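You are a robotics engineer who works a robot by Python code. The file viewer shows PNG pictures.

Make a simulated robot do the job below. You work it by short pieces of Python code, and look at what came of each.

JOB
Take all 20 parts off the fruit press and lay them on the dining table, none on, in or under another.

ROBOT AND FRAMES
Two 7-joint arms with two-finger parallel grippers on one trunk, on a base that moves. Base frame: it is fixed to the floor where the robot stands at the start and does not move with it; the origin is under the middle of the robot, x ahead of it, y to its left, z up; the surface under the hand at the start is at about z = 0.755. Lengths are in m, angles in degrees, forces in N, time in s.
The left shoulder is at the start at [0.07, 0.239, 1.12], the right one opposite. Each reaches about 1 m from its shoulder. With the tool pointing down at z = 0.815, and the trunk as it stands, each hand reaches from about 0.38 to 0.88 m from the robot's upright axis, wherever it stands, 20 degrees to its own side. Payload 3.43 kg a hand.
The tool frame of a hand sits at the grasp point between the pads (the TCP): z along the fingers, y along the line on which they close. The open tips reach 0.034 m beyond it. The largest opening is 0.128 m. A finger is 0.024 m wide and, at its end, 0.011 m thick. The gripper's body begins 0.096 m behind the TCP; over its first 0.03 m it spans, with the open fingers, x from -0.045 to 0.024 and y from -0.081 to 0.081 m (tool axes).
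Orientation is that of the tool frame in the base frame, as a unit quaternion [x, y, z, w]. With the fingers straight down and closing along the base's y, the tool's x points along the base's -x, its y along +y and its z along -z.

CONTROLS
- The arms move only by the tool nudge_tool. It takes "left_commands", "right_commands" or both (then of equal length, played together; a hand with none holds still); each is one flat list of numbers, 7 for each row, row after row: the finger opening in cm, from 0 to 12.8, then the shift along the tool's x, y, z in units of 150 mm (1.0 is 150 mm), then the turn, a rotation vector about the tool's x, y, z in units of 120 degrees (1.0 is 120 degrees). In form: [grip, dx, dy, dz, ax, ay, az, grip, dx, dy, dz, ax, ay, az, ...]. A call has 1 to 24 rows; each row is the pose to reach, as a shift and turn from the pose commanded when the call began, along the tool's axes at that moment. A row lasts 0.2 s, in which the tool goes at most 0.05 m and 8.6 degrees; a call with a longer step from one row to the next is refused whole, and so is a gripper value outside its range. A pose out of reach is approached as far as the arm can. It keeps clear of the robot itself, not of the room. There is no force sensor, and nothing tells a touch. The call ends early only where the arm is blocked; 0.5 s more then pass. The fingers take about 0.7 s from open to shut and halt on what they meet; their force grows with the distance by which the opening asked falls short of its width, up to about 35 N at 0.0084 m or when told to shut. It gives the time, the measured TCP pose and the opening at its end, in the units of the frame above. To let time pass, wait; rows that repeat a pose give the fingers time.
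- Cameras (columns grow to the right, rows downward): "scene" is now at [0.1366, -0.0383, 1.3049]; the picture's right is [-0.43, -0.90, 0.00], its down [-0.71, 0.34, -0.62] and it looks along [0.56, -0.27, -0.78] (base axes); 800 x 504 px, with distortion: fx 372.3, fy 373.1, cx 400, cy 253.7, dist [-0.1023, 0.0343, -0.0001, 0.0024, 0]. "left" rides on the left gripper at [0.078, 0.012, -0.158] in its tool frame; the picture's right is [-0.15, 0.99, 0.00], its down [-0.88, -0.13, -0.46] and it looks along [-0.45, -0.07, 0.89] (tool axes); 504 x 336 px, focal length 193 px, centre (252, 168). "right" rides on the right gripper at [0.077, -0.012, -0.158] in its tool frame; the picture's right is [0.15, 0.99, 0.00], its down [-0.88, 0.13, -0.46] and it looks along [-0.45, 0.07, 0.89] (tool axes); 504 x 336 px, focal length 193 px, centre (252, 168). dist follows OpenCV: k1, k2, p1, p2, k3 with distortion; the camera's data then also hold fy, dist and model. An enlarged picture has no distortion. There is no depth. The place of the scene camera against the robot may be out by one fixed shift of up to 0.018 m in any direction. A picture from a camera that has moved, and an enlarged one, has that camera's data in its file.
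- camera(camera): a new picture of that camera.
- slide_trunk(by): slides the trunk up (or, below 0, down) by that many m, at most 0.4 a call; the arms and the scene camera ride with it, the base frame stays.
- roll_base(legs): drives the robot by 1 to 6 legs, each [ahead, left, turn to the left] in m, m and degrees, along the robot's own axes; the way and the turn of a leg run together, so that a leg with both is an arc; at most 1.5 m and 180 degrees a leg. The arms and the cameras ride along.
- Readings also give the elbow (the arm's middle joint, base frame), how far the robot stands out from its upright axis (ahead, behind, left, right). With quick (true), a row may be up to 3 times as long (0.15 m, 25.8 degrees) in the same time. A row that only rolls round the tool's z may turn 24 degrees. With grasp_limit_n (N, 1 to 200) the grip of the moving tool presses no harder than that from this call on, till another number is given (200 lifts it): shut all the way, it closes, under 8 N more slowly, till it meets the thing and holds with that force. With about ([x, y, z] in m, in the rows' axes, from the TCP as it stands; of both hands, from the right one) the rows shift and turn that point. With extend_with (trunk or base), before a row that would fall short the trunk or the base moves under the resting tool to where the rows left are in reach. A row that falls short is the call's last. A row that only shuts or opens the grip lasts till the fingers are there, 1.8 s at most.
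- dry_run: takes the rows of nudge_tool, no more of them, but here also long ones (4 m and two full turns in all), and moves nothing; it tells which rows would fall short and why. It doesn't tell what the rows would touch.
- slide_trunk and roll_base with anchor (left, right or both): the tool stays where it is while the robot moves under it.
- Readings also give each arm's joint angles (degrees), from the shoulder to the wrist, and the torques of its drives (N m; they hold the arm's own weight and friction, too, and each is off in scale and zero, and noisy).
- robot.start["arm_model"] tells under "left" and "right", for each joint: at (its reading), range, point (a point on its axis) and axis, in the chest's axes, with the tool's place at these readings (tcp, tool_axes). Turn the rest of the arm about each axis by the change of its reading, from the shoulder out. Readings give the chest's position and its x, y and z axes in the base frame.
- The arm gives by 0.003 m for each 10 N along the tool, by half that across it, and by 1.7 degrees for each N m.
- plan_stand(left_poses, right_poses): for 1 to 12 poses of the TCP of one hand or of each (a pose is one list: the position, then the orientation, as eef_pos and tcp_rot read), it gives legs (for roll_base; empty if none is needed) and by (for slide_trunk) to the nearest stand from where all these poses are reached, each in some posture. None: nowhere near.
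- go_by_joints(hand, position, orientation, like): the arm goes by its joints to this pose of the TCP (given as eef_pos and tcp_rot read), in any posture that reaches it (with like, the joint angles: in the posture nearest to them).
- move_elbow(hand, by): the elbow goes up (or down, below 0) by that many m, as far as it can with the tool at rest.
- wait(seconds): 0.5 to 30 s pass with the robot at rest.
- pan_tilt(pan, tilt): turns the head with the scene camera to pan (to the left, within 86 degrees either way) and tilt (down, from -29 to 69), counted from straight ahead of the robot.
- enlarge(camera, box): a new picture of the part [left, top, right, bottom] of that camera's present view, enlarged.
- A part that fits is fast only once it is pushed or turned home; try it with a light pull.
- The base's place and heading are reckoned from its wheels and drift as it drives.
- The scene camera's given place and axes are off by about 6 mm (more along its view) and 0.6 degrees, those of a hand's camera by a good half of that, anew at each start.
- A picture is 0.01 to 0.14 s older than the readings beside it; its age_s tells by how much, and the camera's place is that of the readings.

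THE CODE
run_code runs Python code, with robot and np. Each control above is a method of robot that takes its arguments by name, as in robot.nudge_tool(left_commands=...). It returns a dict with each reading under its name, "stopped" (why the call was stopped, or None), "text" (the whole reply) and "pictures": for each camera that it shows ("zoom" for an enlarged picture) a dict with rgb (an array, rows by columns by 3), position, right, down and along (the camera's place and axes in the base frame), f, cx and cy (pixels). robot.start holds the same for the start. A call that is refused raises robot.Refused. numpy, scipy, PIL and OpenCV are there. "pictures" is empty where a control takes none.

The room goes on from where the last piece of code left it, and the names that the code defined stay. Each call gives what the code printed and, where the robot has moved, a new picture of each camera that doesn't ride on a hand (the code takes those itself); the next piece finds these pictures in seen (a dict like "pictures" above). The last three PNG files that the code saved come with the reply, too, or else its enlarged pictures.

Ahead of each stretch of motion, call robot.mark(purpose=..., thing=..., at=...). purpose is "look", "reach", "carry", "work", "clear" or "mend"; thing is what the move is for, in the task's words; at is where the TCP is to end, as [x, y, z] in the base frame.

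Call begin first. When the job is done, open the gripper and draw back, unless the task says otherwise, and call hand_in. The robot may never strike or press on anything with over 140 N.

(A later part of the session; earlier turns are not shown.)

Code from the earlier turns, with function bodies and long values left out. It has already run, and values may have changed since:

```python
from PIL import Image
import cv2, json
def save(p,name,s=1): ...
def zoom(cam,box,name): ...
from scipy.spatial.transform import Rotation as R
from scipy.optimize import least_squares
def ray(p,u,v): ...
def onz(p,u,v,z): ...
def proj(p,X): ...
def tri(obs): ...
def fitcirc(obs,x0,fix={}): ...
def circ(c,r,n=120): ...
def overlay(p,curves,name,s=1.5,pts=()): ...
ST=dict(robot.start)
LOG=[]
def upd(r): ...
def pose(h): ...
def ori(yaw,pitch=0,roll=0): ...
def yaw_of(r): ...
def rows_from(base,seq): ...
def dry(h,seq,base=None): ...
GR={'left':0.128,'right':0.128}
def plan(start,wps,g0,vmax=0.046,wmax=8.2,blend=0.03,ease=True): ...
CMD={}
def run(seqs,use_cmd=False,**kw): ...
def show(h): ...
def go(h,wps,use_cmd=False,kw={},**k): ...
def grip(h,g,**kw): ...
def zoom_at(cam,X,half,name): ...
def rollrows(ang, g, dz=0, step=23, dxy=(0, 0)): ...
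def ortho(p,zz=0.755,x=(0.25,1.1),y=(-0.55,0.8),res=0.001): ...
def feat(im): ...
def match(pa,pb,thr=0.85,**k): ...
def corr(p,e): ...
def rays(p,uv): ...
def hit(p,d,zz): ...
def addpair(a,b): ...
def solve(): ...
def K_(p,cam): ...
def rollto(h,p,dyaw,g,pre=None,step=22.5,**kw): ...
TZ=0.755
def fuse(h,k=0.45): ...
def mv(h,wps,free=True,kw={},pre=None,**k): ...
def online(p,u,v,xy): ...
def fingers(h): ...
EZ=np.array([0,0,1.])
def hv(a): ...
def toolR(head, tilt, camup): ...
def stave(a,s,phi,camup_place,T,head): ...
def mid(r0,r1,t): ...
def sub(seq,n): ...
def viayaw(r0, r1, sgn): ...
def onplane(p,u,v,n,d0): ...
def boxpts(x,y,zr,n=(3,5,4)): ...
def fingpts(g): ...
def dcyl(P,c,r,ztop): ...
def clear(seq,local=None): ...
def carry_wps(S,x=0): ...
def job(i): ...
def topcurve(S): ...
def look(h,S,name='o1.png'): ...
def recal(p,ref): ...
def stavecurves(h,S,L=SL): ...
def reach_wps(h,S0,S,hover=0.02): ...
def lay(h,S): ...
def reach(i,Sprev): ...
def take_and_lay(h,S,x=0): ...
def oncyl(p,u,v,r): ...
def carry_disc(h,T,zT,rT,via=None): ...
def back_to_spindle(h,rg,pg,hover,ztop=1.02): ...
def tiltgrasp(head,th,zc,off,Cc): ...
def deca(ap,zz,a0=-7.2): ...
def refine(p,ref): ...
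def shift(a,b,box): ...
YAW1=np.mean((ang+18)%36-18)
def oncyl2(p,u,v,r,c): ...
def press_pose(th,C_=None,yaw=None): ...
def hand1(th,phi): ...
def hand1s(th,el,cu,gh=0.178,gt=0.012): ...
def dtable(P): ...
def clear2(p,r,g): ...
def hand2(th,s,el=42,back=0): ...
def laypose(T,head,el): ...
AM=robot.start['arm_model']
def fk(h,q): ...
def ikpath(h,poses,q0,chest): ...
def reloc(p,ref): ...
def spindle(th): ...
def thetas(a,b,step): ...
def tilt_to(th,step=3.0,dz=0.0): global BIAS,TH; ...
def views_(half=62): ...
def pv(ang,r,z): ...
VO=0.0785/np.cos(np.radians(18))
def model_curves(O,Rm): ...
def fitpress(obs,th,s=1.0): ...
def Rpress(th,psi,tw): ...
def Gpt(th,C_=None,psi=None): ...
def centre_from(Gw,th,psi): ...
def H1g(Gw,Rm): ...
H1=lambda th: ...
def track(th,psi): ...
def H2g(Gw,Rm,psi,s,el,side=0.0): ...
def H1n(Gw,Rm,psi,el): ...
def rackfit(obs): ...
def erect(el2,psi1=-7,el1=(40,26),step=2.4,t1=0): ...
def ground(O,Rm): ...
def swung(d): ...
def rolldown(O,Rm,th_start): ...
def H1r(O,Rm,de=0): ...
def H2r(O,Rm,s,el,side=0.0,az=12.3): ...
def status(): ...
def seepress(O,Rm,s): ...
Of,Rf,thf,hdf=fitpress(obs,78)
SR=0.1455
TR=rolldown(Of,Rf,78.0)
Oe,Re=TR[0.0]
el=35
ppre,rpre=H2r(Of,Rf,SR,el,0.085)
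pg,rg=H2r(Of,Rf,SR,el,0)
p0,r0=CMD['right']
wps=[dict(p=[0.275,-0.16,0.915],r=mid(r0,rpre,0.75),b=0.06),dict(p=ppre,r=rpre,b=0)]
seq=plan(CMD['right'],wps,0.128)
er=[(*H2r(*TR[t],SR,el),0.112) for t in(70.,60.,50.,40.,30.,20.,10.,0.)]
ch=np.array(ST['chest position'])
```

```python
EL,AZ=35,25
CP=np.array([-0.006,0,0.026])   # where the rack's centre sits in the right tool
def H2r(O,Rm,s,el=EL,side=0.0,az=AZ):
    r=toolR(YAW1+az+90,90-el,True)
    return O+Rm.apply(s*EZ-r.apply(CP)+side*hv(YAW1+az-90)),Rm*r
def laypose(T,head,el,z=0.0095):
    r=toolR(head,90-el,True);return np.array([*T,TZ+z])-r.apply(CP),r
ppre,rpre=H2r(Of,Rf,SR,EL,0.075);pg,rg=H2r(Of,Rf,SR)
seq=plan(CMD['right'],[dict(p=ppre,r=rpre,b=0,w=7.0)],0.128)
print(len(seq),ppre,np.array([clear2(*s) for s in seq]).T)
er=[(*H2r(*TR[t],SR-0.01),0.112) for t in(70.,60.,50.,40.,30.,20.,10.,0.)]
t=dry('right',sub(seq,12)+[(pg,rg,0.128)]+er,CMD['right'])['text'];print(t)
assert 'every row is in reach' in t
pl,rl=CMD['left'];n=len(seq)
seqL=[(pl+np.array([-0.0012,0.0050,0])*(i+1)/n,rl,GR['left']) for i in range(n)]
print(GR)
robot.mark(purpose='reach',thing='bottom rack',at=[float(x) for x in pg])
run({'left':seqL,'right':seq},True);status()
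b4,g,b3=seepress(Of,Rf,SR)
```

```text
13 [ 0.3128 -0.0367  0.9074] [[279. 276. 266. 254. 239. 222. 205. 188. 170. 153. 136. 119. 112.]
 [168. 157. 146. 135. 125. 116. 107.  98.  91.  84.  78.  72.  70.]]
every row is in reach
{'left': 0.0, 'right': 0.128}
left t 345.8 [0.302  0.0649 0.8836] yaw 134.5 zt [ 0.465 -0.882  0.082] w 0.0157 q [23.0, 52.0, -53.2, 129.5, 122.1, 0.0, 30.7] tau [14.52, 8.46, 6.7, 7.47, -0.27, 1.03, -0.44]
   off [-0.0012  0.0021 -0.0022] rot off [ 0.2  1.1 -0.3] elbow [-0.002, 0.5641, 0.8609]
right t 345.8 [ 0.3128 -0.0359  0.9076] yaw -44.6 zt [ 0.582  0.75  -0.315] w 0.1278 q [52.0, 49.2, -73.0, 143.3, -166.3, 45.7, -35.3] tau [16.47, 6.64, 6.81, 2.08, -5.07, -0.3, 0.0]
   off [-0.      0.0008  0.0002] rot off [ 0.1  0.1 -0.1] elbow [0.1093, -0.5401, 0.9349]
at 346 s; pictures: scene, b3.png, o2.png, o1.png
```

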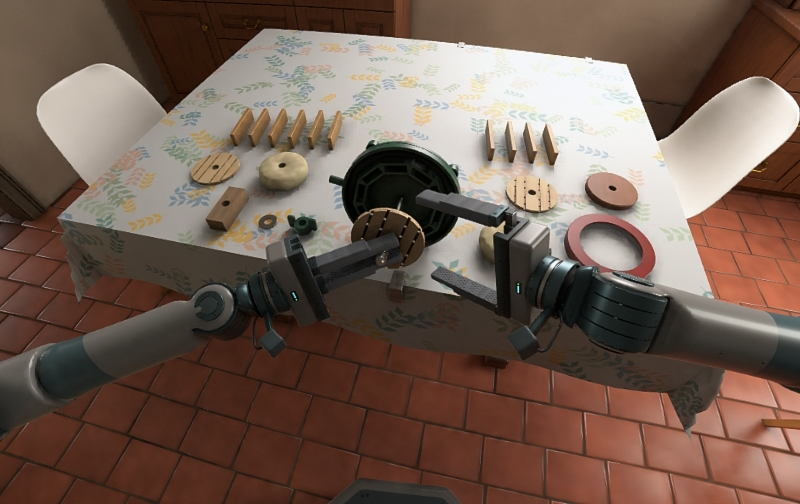

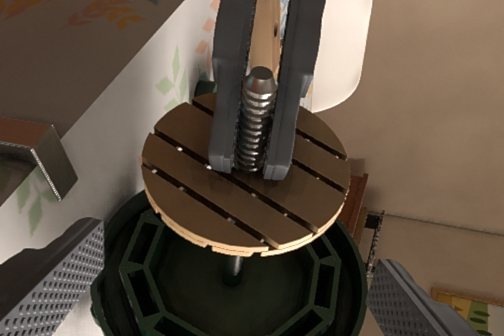

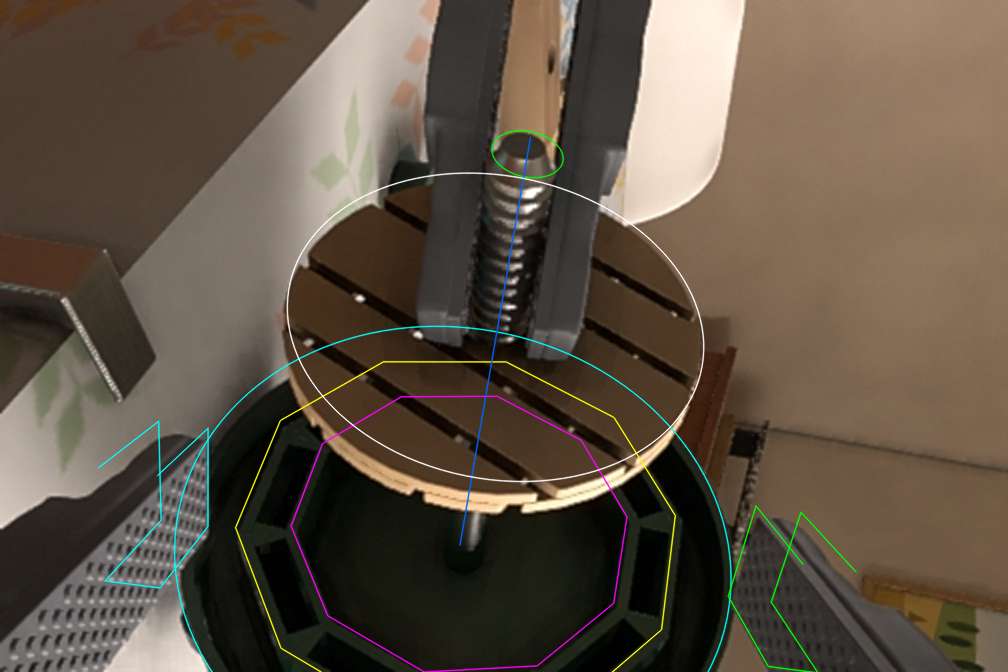

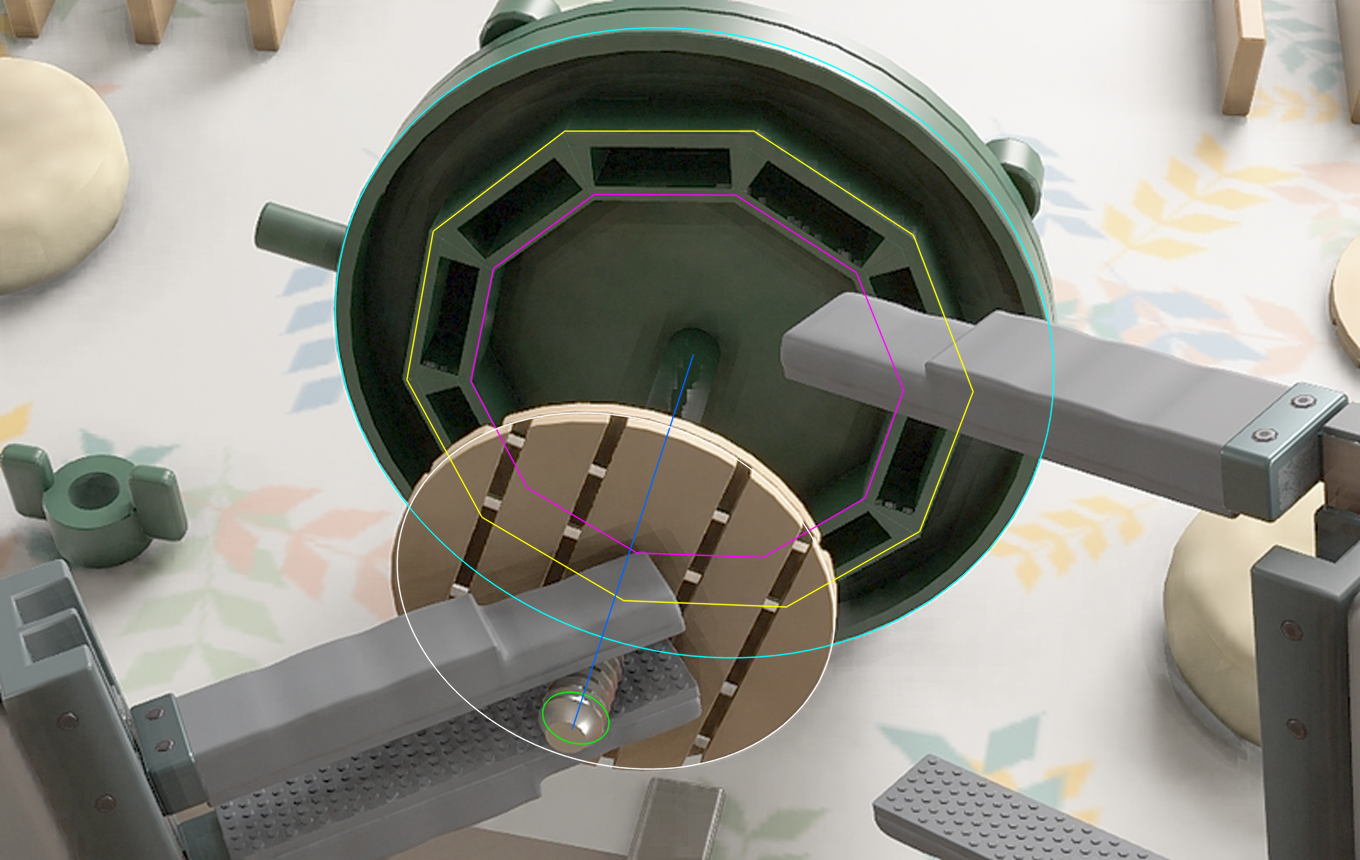

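```python
print(LOG[-1])
g3=dict(b3);g3['rgb']=(255*(b3['rgb']/255.)**0.7).astype(np.uint8)
Image.fromarray(cv2.resize(g3['rgb'],None,fx=3,fy=3,interpolation=cv2.INTER_CUBIC)).save('g3.png')
Image.fromarray(cv2.resize(g['rgb'],None,fx=1.7,fy=1.7,interpolation=cv2.INTER_CUBIC)).save('g4.png')
print(dry('right',[(pg,rg,0.128)],CMD['right'])['text'])
```

```text
time_s: 345.8
left_eef_pos: [0.302, 0.0649, 0.8836]
left_tcp_rot: [0.249, -0.63, 0.731, -0.08]
left_width: 0.0157
left_joint angles: [23.0, 52.0, -53.2, 129.5, 122.1, 0.0, 30.7]
left_joint torques: [14.52, 8.46, 6.7, 7.47, -0.27, 1.03, -0.44]
left_elbow: [-0.002, 0.5641, 0.8609]
right_eef_pos: [0.3128, -0.0359, 0.9076]
right_tcp_rot: [0.277, 0.762, 0.557, 0.179]
right_width: 0.1278
right_joint angles: [52.0, 49.2, -73.0, 143.3, -166.3, 45.7, -35.3]
right_joint torques: [16.47, 6.64, 6.81, 2.08, -5.07, -0.3, 0.0]
right_elbow: [0.1093, -0.5401, 0.9349]
left joints allow a turn about the tool's z of: [230.0, -180.0]
right joints allow a turn about the tool's z of: [270.0, -130.0]
trunk travel left (down, up): [-0.595, 0.345]
robot x, y, heading: [-0.2036, 0.0021, 0.1]
stands out: [0.561, 0.298, 0.643, 0.621]
chest position: [-0.1781, -0.0007, 1.1168]
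chest axes: [[0.9997, -0.0007, -0.0227], [0.0007, 1.0, 0.0], [0.0227, 0.0, 0.9997]]
head pan, tilt: [5.1, 50.0]
every row is in reach
at 346 s; pictures: scene, g3.png, g4.png
```

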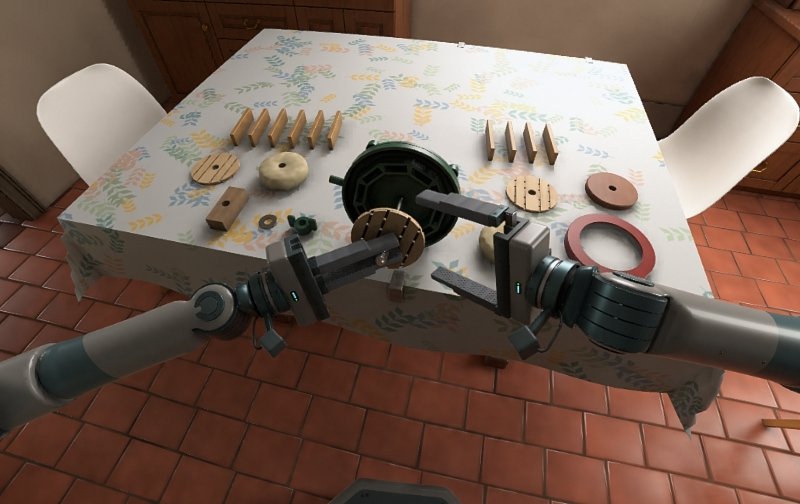

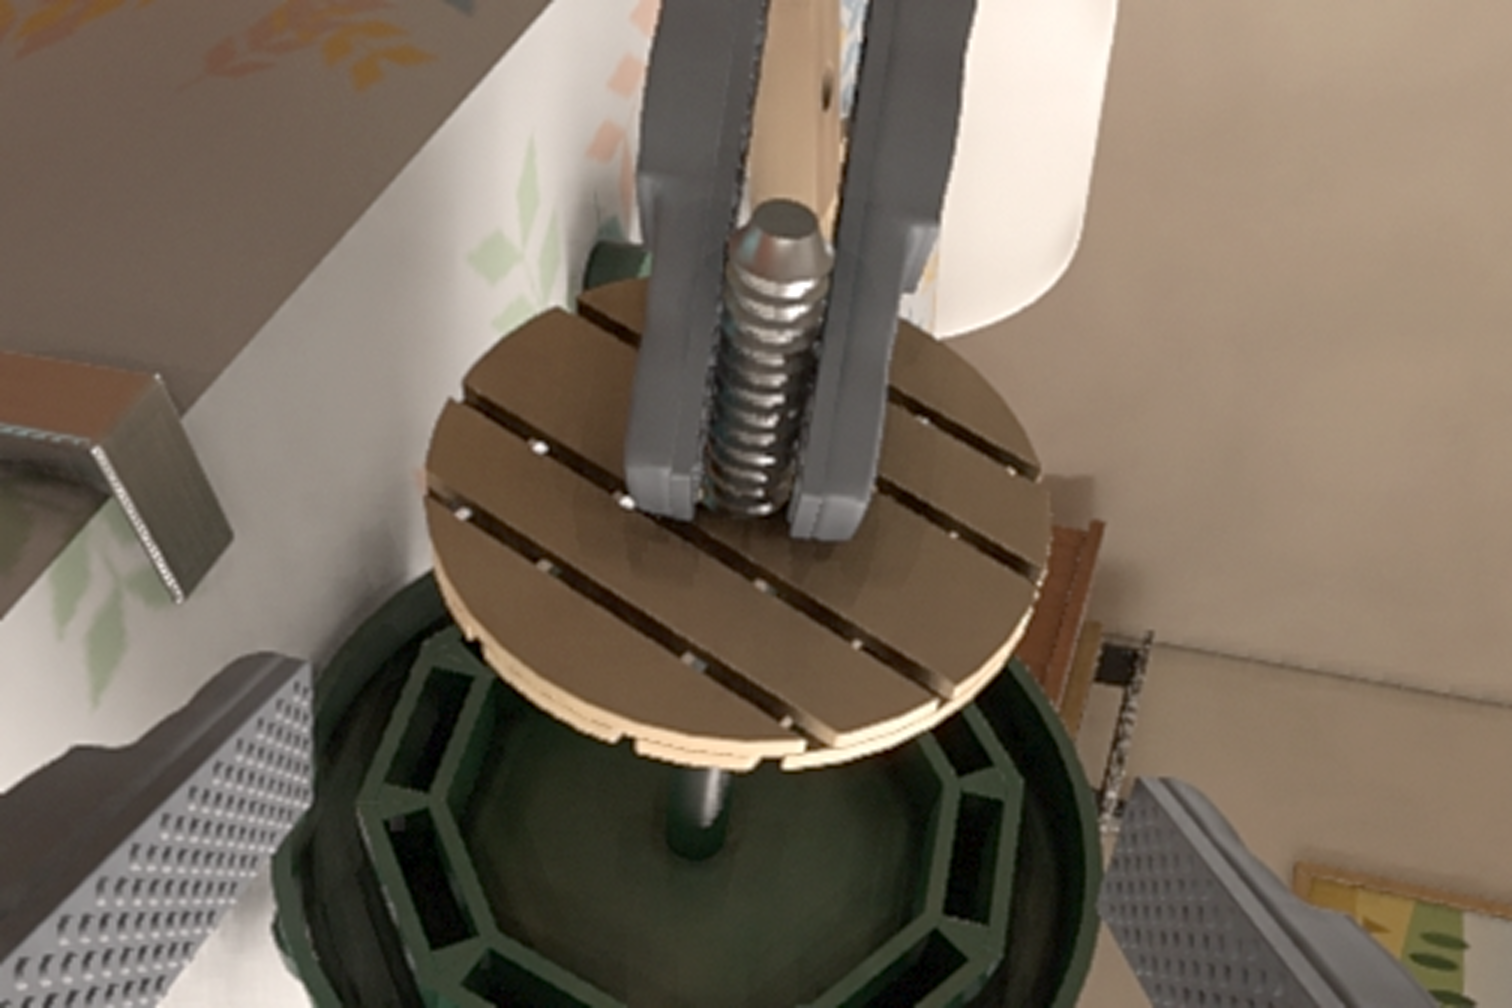

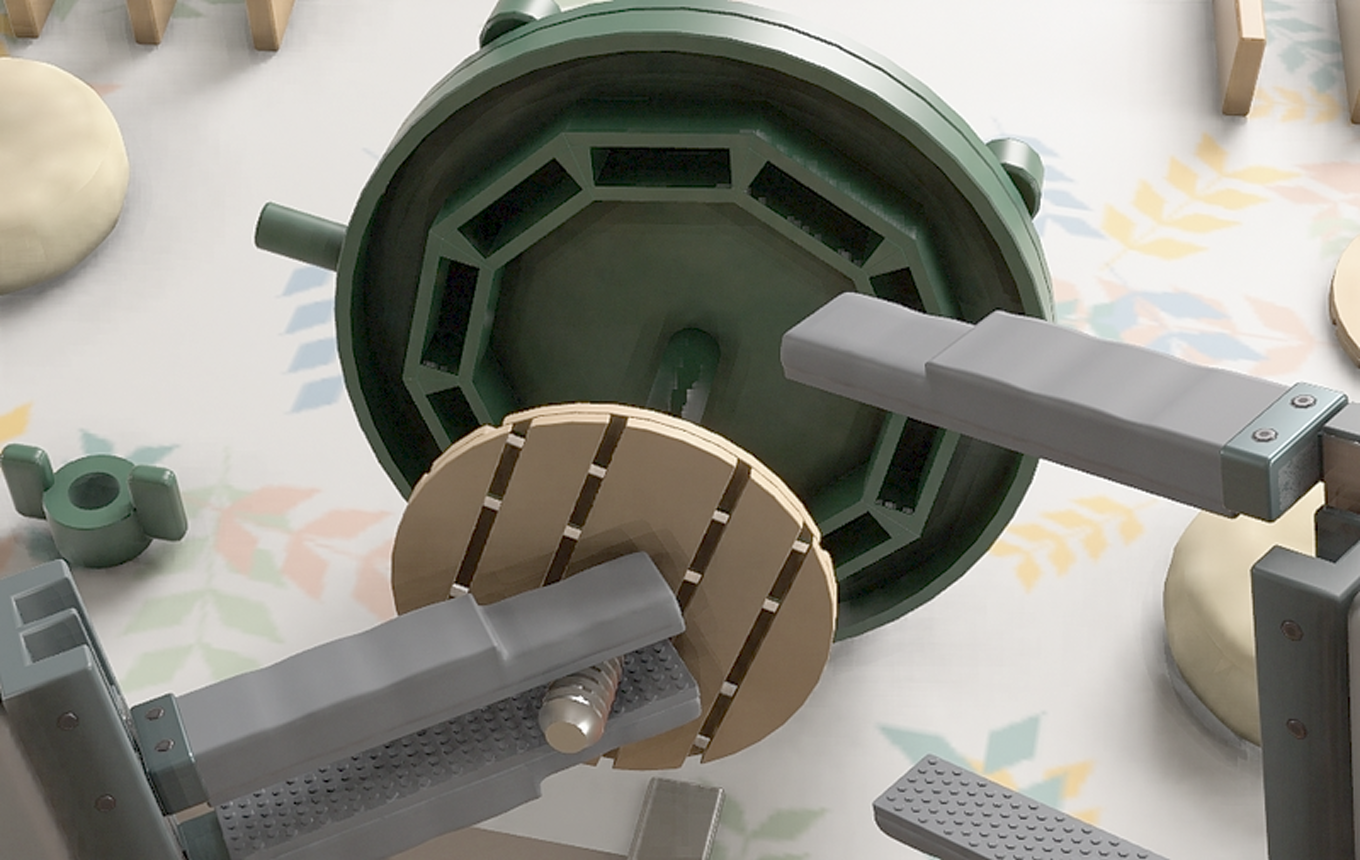

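```python
ro3=[(b3,3,uv) for uv in[(427,468),(448,402),(466,372),(520,327),(556,307),(585,291),(640,278),(905,321),(980,374),(1020,425),(1040,472),(1049,520),(1042,572),(1010,637),(953,690),(900,714),(835,735),(790,741),(700,733),(620,712),(540,668),(470,595),(437,535)]]
ro4=[(b4,1.7,uv) for uv in[(392,563),(405,510),(437,466),(480,438),(560,423),(640,425),(700,443),(780,494),(820,548),(834,590),(830,655),(800,712),(735,754),(660,768)]]
def discfit(obs,O,Rm,s0,rad=0.0562):
    def res(v):
        c=O+Rm.apply([v[3],v[4],v[0]]);n=(Rm*R.from_rotvec([v[1],v[2],0])).apply(EZ);out=[]
        for p,sc,uv in obs:
            o,d=ray(p,*((np.array(uv)+0.5)/sc-0.5));X=o+d*np.dot(c-o,n)/np.dot(d,n);out.append((np.linalg.norm(X-c)-rad)*1000)
        return out
    s=least_squares(res,[s0,0,0,0,0],x_scale=0.01);v=s.x
    c=O+Rm.apply([v[3],v[4],v[0]]);n=(Rm*R.from_rotvec([v[1],v[2],0])).apply(EZ)
    print('top s %.4f'%v[0],'lateral',v[3:],'tilt',np.degrees(v[1:3]).round(1),'res',np.abs(s.fun).max().round(2));return c,n
cA,nA=discfit(ro3,Of,Rf,0.15);cB,nB=discfit(ro4,Of,Rf,0.15);cC,nC=discfit(ro3+ro4,Of,Rf,0.15)
obs=[(b4,1.7,pv(a,VO,0.047),uv) for a,uv in [(0,(752,134)),(36,(562,132)),(72,(431,232)),(108,(403,380)),(-36,(916,239)),(-108,(920,533))]]
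obs+=[(b4,1.7,np.array([0,0,0.199]),(566,736)),(b3,3,np.array([0,0,0.199]),(785,219))]
Og,Rg,thg,hdg=fitpress(obs,78)
for c in(cA,cB,cC): print(Rg.inv().apply(c-Og), 'in tool at grip',rg.inv().apply(c-pg))
overlay(g3,model_curves(Og,Rg)+fingers('right'),'o2.png',3)
```

```text
top s 0.1459 lateral [-0.0004 -0.0002] tilt [ 1.4 -1. ] res 0.65
top s 0.1554 lateral [ 0.0036 -0.0008] tilt [ 1.5 -2.1] res 0.95
top s 0.1473 lateral [-0.0009 -0.001 ] tilt [ 0.6 -1.8] res 2.48
res 4.8 tilt 78.4 heading -4.6 upright-yaw -15.6 O [0.4772 0.0409 0.8501] grip [0.3083 0.0544 0.8849]
grip in tool [-0.0006 -0.0005  0.0123] axis in tool [ 0.8621 -0.0164 -0.5064]
[ 0.0011 -0.0006  0.1467] in tool at grip [-0.0058 -0.0004  0.0257]
[ 0.0052 -0.0012  0.1562] in tool at grip [0.0011 0.0032 0.0189]
[ 0.0007 -0.0013  0.1481] in tool at grip [-0.0049 -0.0011  0.0244]
at 346 s; pictures: o2.png
```

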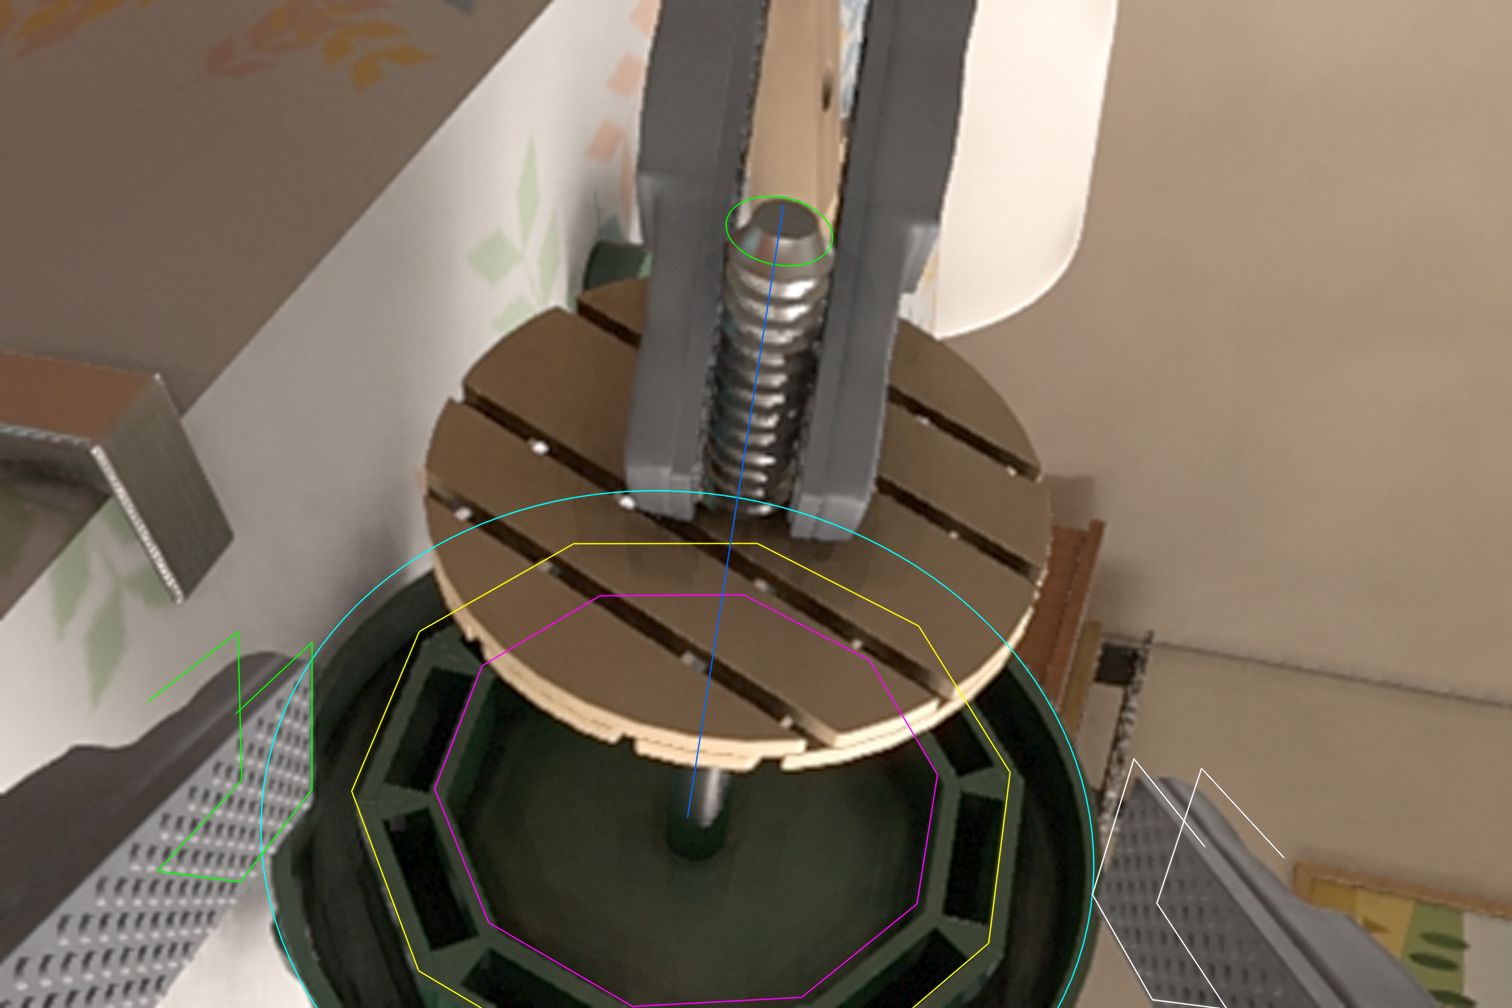

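```python
fuse('right')
SR=0.1435
pg,rg=H2r(Of,Rf,SR);pg=pg+rg.apply([0,-0.0005,0])
robot.mark(purpose='reach',thing='bottom rack',at=[float(x) for x in pg])
mv('right',[dict(p=pg,r=rg,v=0.02,b=0)]);status()
b4,g,b3=seepress(Og,Rg,SR)
Image.fromarray(cv2.resize((255*(b3['rgb']/255.)**0.7).astype(np.uint8),None,fx=3,fy=3,interpolation=cv2.INTER_CUBIC)).save('g3.png')
```

```text
right t 347.3 [0.3173 0.0375 0.8873] yaw -44.6 zt [ 0.582  0.75  -0.315] w 0.1278 q [42.1, 33.9, -65.0, 138.7, -166.2, 55.0, -46.4] tau [17.04, 4.04, 6.49, 3.03, -0.99, -0.45, -0.08]
   off [ 0.0006  0.0016 -0.0012] rows 5
left t 347.3 [0.302  0.0651 0.8836] yaw 135.0 zt [ 0.465 -0.881  0.085] w 0.0157 q [22.7, 51.8, -53.0, 129.5, 122.0, -0.2, 30.7] tau [14.78, 8.94, 7.28, 7.57, -0.24, 0.86, -0.41]
   off [-0.0012  0.0023 -0.0022] rot off [ 0.1  1.1 -0.3] elbow [-0.0057, 0.5569, 0.8607]
right t 347.3 [0.3173 0.0375 0.8873] yaw -44.6 zt [ 0.582  0.75  -0.315] w 0.1278 q [42.1, 33.9, -65.0, 138.7, -166.2, 55.0, -46.4] tau [17.04, 4.04, 6.49, 3.03, -0.99, -0.45, -0.08]
   off [ 0.0002  0.0005 -0.0004] rot off [ 0.  0. -0.] elbow [0.1272, -0.4561, 0.8488]
at 347 s; pictures: scene, o2.png, o1.png, g3.png
```

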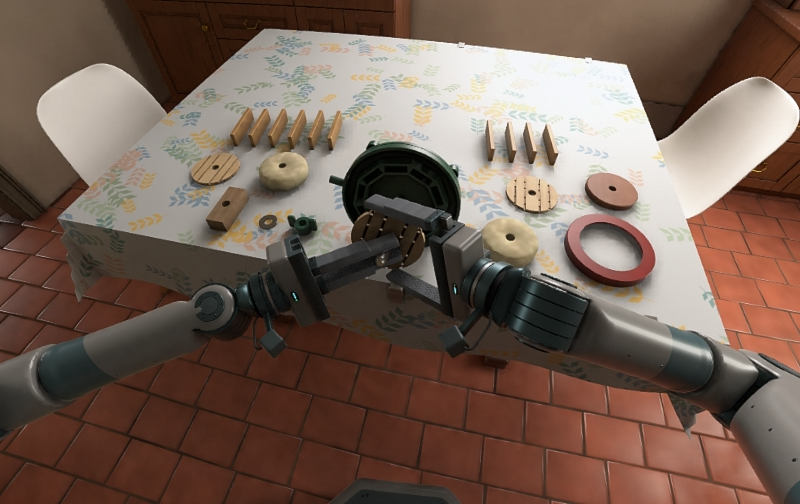

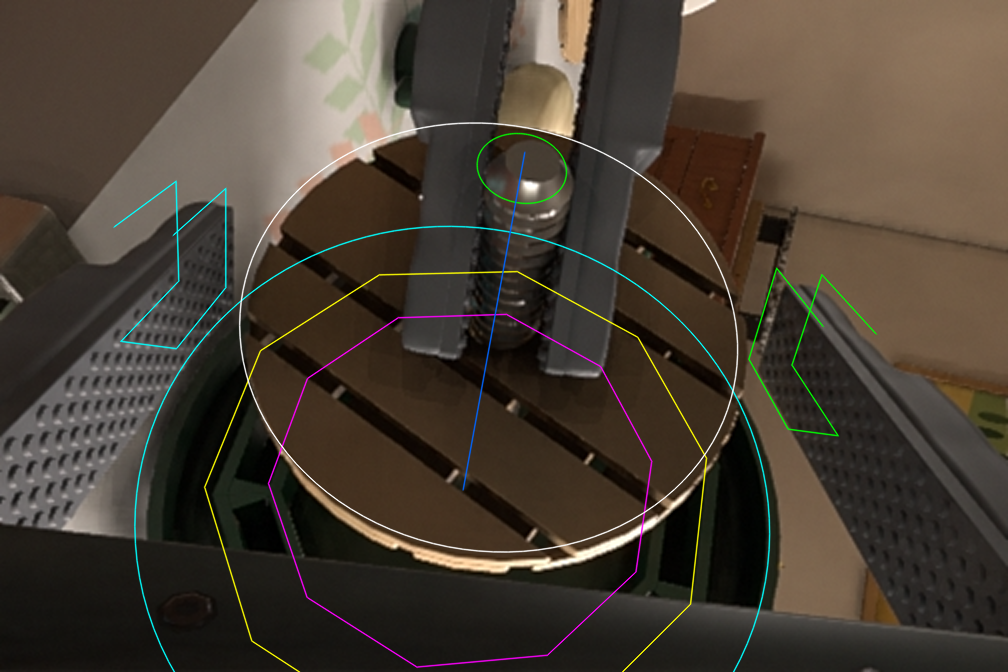

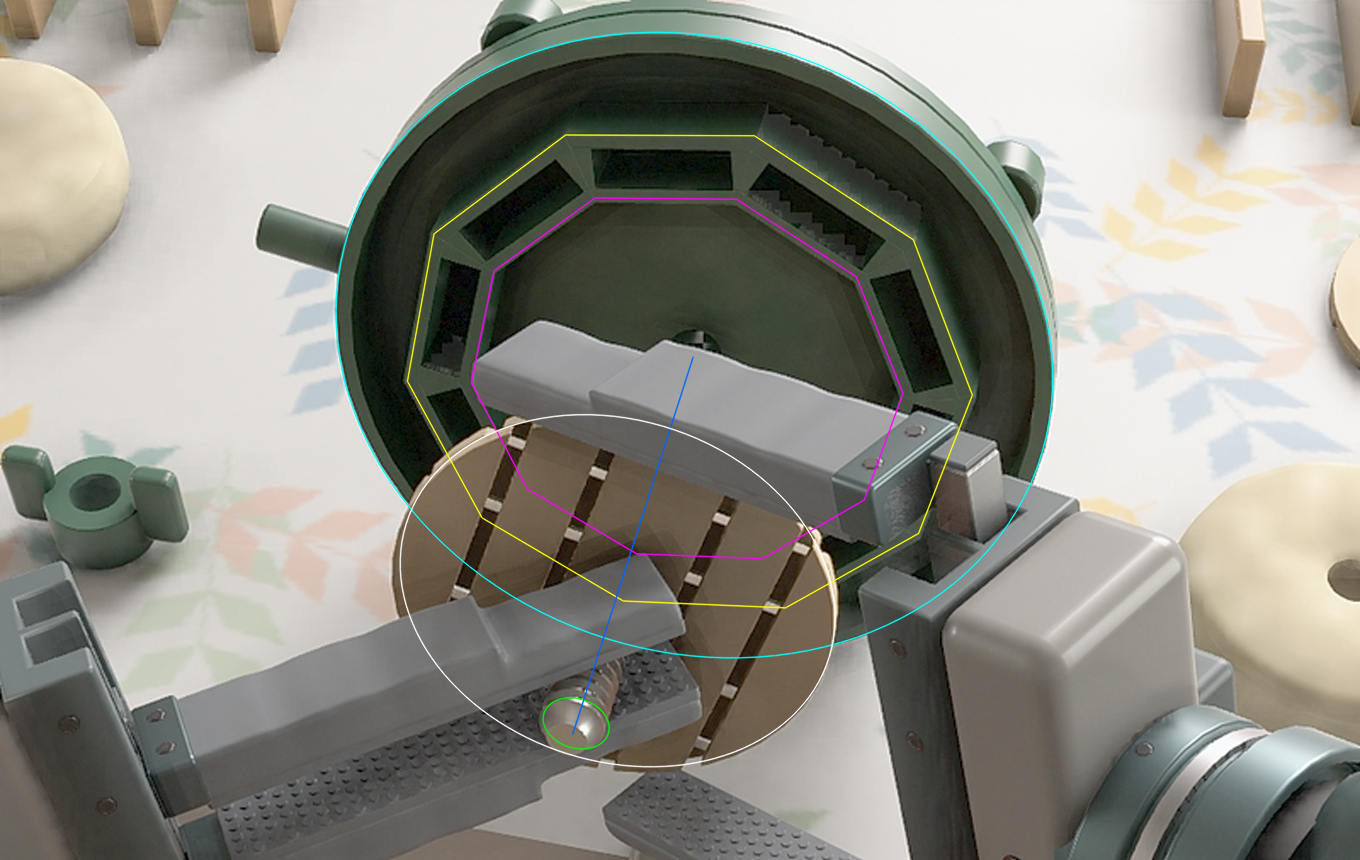

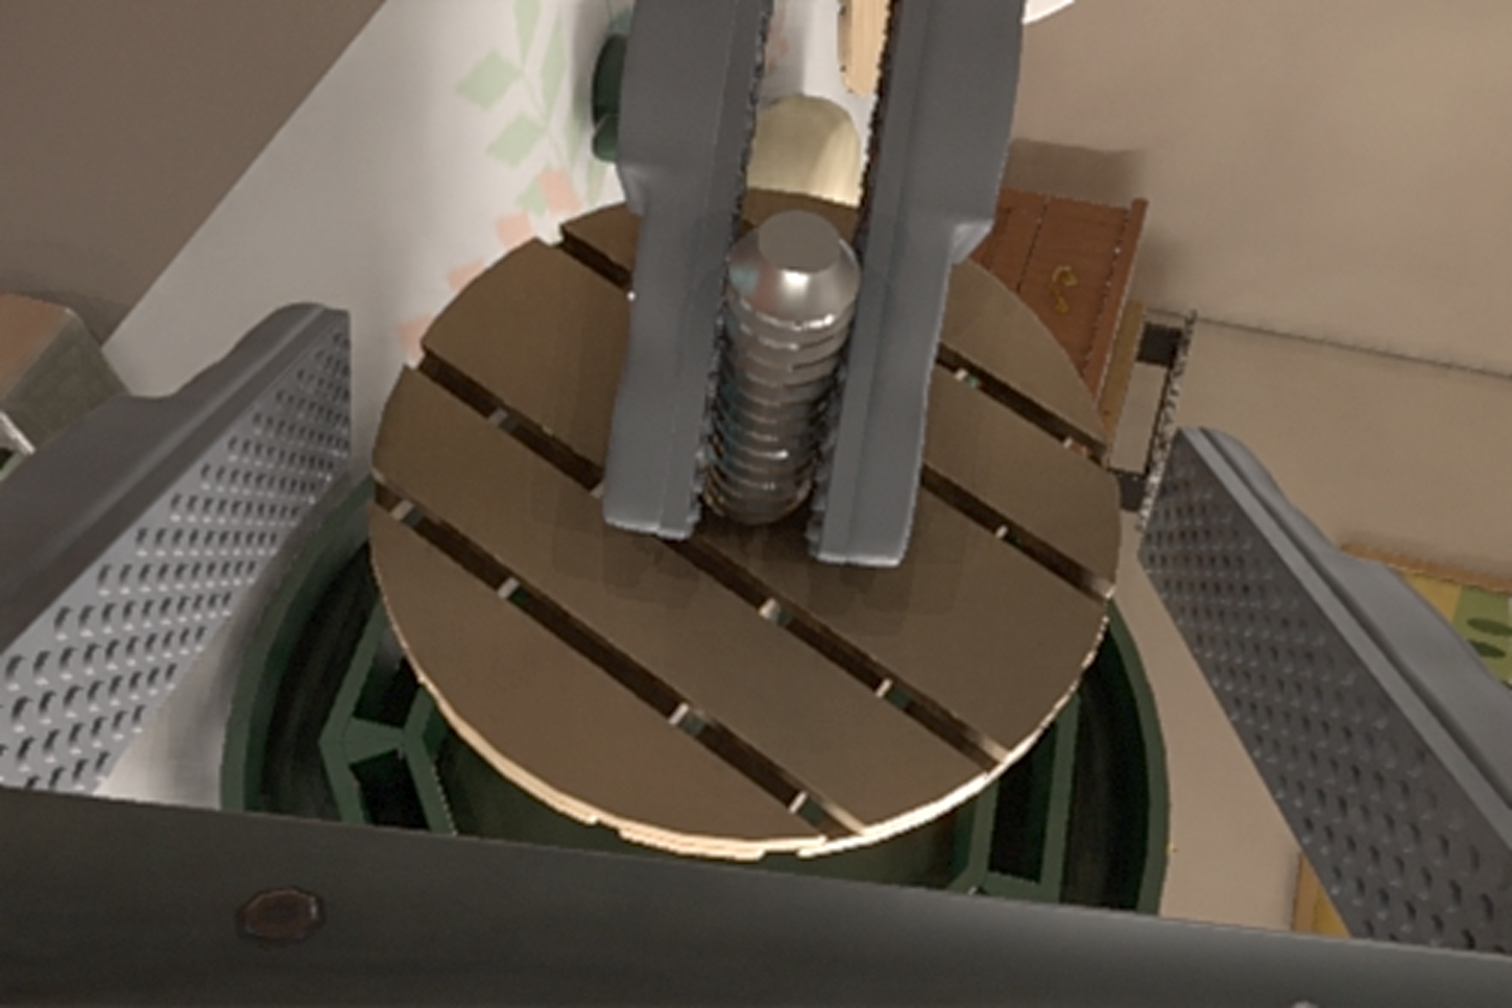

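```python
ro3=[(b3,3,uv) for uv in[(370,520),(375,465),(405,367),(424,343),(480,283),(540,240),(565,223),(630,203),(760,190),(850,205),(980,268),(1050,340),(1105,440),(1119,520),(1112,595),(1075,682),(1005,754),(940,797),(865,832),(780,843),(680,835),(590,808),(500,760),(430,685),(385,600)]]
cA,nA=discfit(ro3,Og,Rg,0.147)
p,r=pose('right');ct=r.inv().apply(cA-p);nt=r.inv().apply(nA);print('top centre in tool',ct,'normal',nt)
hc=np.dot(ct-np.array([-0.012,0,0.034]),nt);print('top face above the lower tip corner',hc)
if 0.008<hc<0.018 and abs(ct[1])<0.003:
    grip('right',0.0,grasp_limit_n=30);status()
    b4,g,b3=seepress(Og,Rg,SR)
    Image.fromarray(cv2.resize((255*(b3['rgb']/255.)**0.7).astype(np.uint8),None,fx=3,fy=3,interpolation=cv2.INTER_CUBIC)).save('g3.png')
```

```text
top s 0.1461 lateral [ 0.0016 -0.0006] tilt [ 2.3 -2.3] res 0.51
top centre in tool [-0.0051  0.0011  0.0228] normal [ 0.8016 -0.0583 -0.595 ]
top face above the lower tip corner 0.012101928214233794
right t 348.6 [0.3166 0.0374 0.8873] yaw -44.8 zt [ 0.582  0.751 -0.313] w 0.1128 q [41.7, 33.9, -64.9, 138.7, -166.3, 54.9, -46.4] tau [17.1, 3.64, 6.37, 3.08, -8.51, -0.54, -0.06]
left t 348.6 [0.3021 0.0652 0.8837] yaw 134.9 zt [ 0.463 -0.882  0.085] w 0.0157 q [22.7, 51.8, -52.9, 129.4, 122.1, -0.3, 30.7] tau [14.07, 8.49, 7.71, 7.4, -0.31, 0.46, -0.49]
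   off [-0.0011  0.0024 -0.0021] rot off [ 0.   1.1 -0.4] elbow [-0.0057, 0.5569, 0.8607]
right t 348.6 [0.3166 0.0374 0.8873] yaw -44.8 zt [ 0.582  0.751 -0.313] w 0.1128 q [41.7, 33.9, -64.9, 138.7, -166.3, 54.9, -46.4] tau [17.1, 3.64, 6.37, 3.08, -8.51, -0.54, -0.06]
   off [-0.0005  0.0004 -0.0004] rot off [ 0.2 -0.  -0. ] elbow [0.1259, -0.4542, 0.8461]
at 349 s; pictures: scene, o2.png, o1.png, g3.png
```

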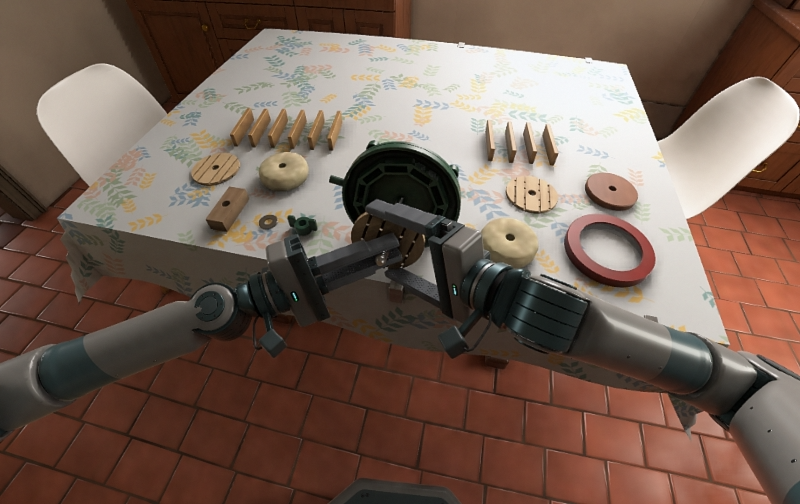

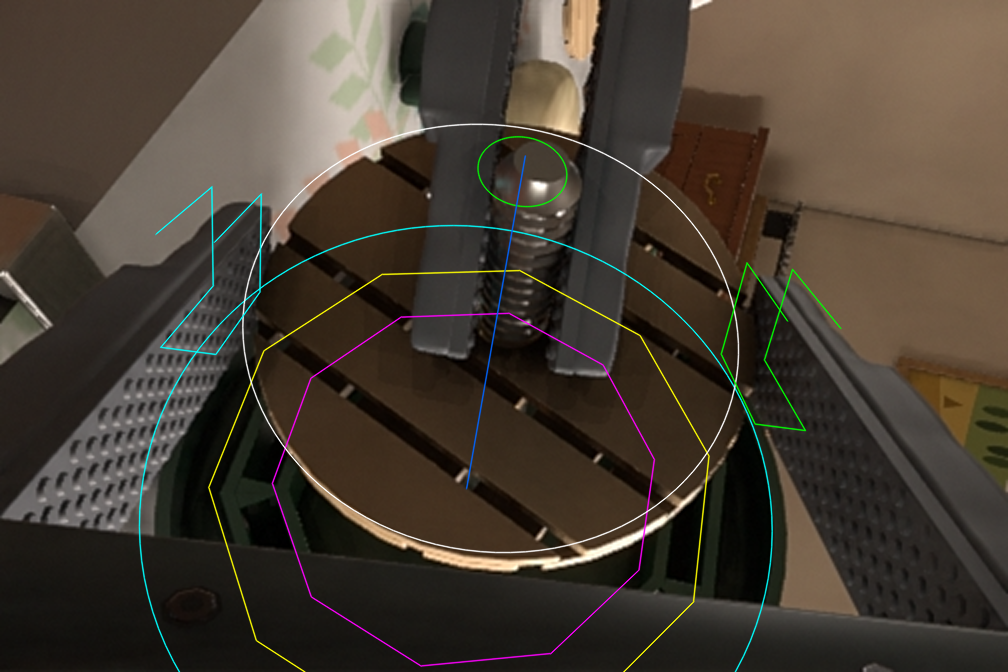

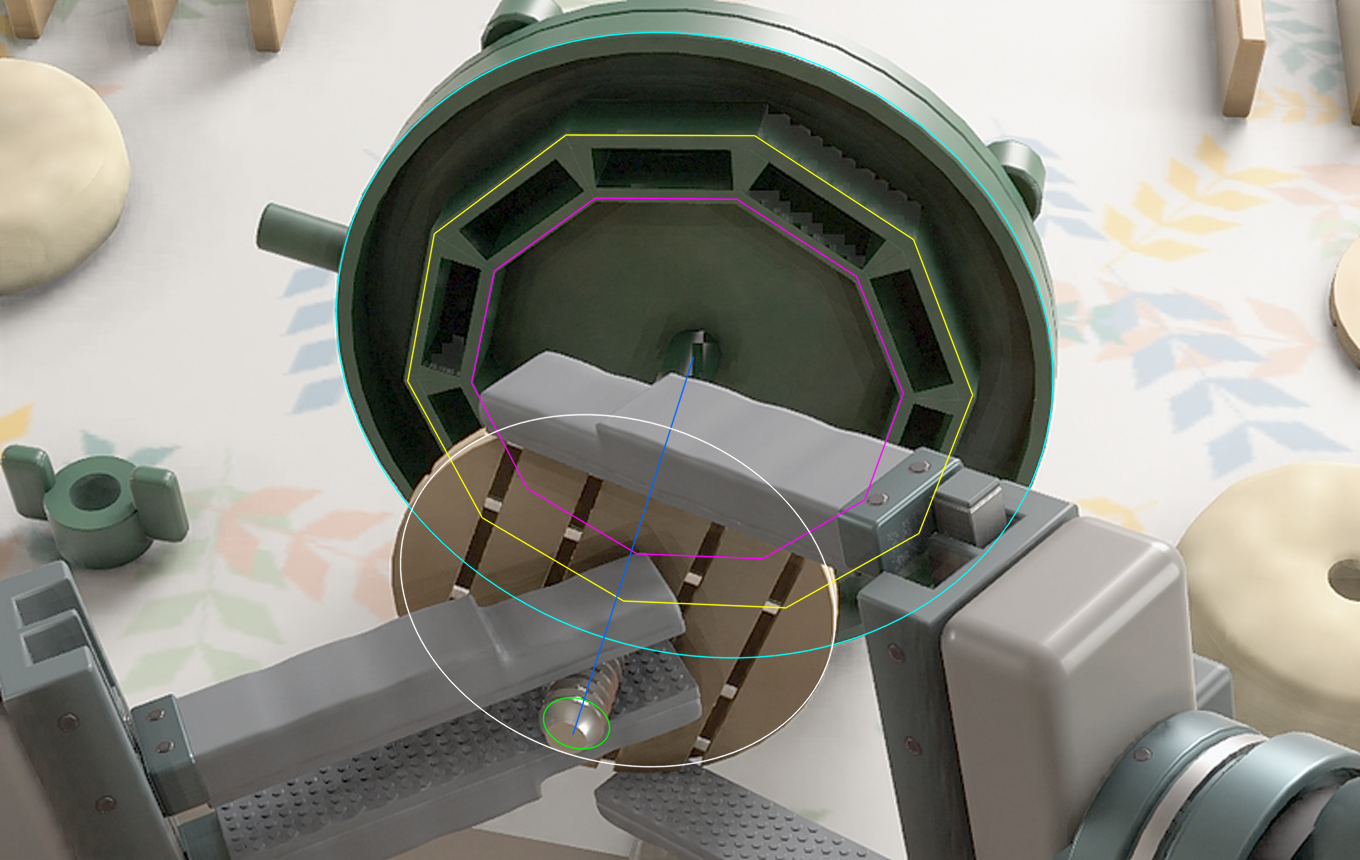

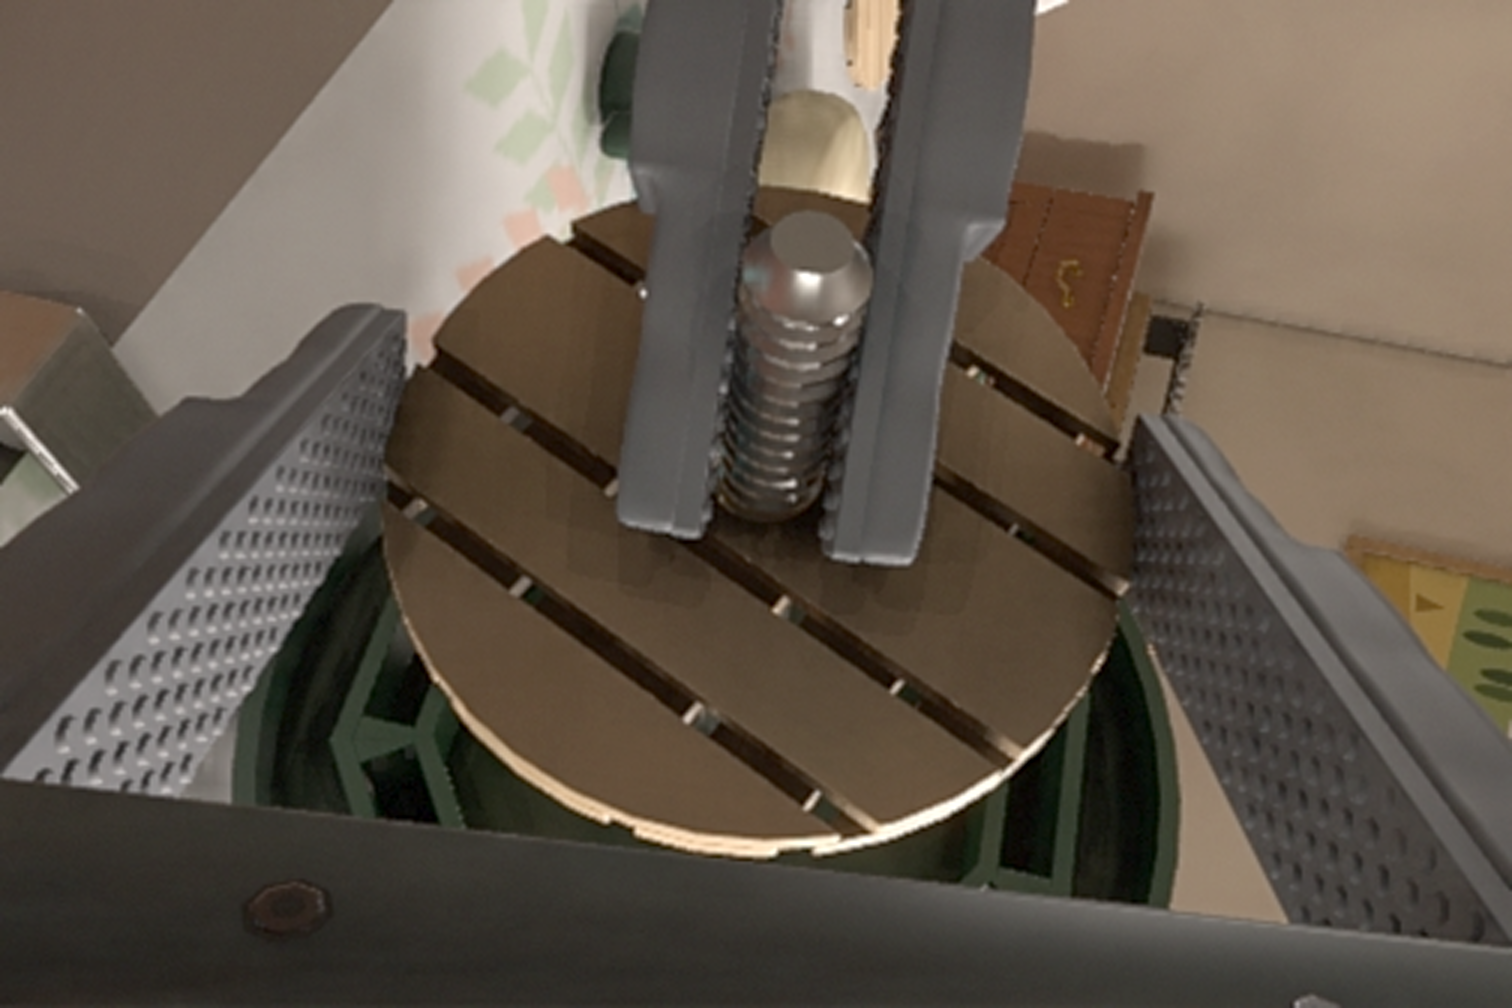

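```python
O0,R0=TR[78.0]
def relto(O,Rm,P): return Rm.inv().apply(P[0]-O),Rm.inv()*P[1]
relL=relto(O0,R0,CMD['left']);relR=relto(O0,R0,CMD['right'])
dR=np.array([0,0,-0.009])+relR[1].apply([0,0.002,0])
def both(ths,cL=None,cR=None):
    sL=[];sR=[]
    for i,t in enumerate(ths):
        O,Rm=TR[round(float(t),1)];k=np.clip((78-t)/10,0,1);f=(i+1)/len(ths)
        sL.append((O+Rm.apply(relL[0])+(cL(t) if cL else 0),Rm*relL[1],0.0))
        sR.append((O+Rm.apply(relR[0]+k*dR)+(cR(t) if cR else 0),Rm*relR[1],0.0))
    return sL,sR
sL,sR=both(thetas(78,0,4))
print(robot.dry_run(left_commands=rows_from(CMD['left'],sL),right_commands=rows_from(CMD['right'],sR))['text'])
print(np.array([np.r_[a[0],b[0]] for a,b in zip(sL,sR)]).round(3))
sL,sR=both(thetas(78,52,2.4))
robot.mark(purpose='work',thing='fruit press (stand it upright again)',at=[float(x) for x in sL[-1][0]])
run({'left':sL,'right':sR},True);status()
b4,g,b3=seepress(*TR[52.0],SR-0.009)
```

```text
every row is in reach
[[0.308 0.062 0.89  0.324 0.037 0.892]
 [0.317 0.062 0.899 0.337 0.036 0.899]
 [0.327 0.061 0.907 0.35  0.035 0.905]
 [0.338 0.06  0.915 0.361 0.034 0.911]
 [0.349 0.059 0.923 0.372 0.033 0.917]
 [0.361 0.063 0.928 0.383 0.037 0.922]
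 [0.374 0.067 0.933 0.395 0.041 0.925]
 [0.386 0.071 0.936 0.407 0.044 0.928]
 [0.399 0.074 0.939 0.42  0.047 0.93 ]
 [0.412 0.076 0.942 0.432 0.049 0.931]
 [0.426 0.078 0.943 0.445 0.051 0.931]
 [0.439 0.075 0.946 0.457 0.048 0.932]
 [0.452 0.072 0.948 0.469 0.046 0.933]
 [0.464 0.069 0.949 0.48  0.043 0.932]
 [0.477 0.066 0.949 0.492 0.04  0.931]
 [0.49  0.064 0.948 0.504 0.038 0.929]
 [0.503 0.061 0.946 0.515 0.035 0.926]
 [0.515 0.058 0.944 0.526 0.033 0.922]
 [0.528 0.055 0.94  0.537 0.031 0.917]
 [0.54  0.053 0.936 0.548 0.028 0.912]
 [0.546 0.051 0.933 0.553 0.027 0.909]]
left t 351.5 [0.3775 0.0702 0.9331] yaw 109.7 zt [ 0.455 -0.884 -0.11 ] w 0.0162 q [69.5, 57.2, -90.6, 126.8, 149.5, 8.4, 50.3] tau [18.1, 4.53, 8.2, 4.77, -0.93, 0.06, -0.78]
   off [ 0.0018  0.0025 -0.0003] rot off [-0.2  1.6 -0.1] elbow [0.11, 0.5823, 1.0224]
right t 351.5 [0.3973 0.04   0.9253] yaw -68.3 zt [ 0.39   0.731 -0.56 ] w 0.1128 q [59.6, 30.7, -59.5, 123.2, -125.5, 61.2, -44.4] tau [23.81, 2.07, 7.88, 0.31, -0.39, -0.59, -0.04]
   off [ 0.0001 -0.0014 -0.0002] rot off [-0.2 -0.3 -0.2] elbow [0.2047, -0.4344, 0.9338]
at 351 s; pictures: scene, b3.png, o2.png, o1.png
```

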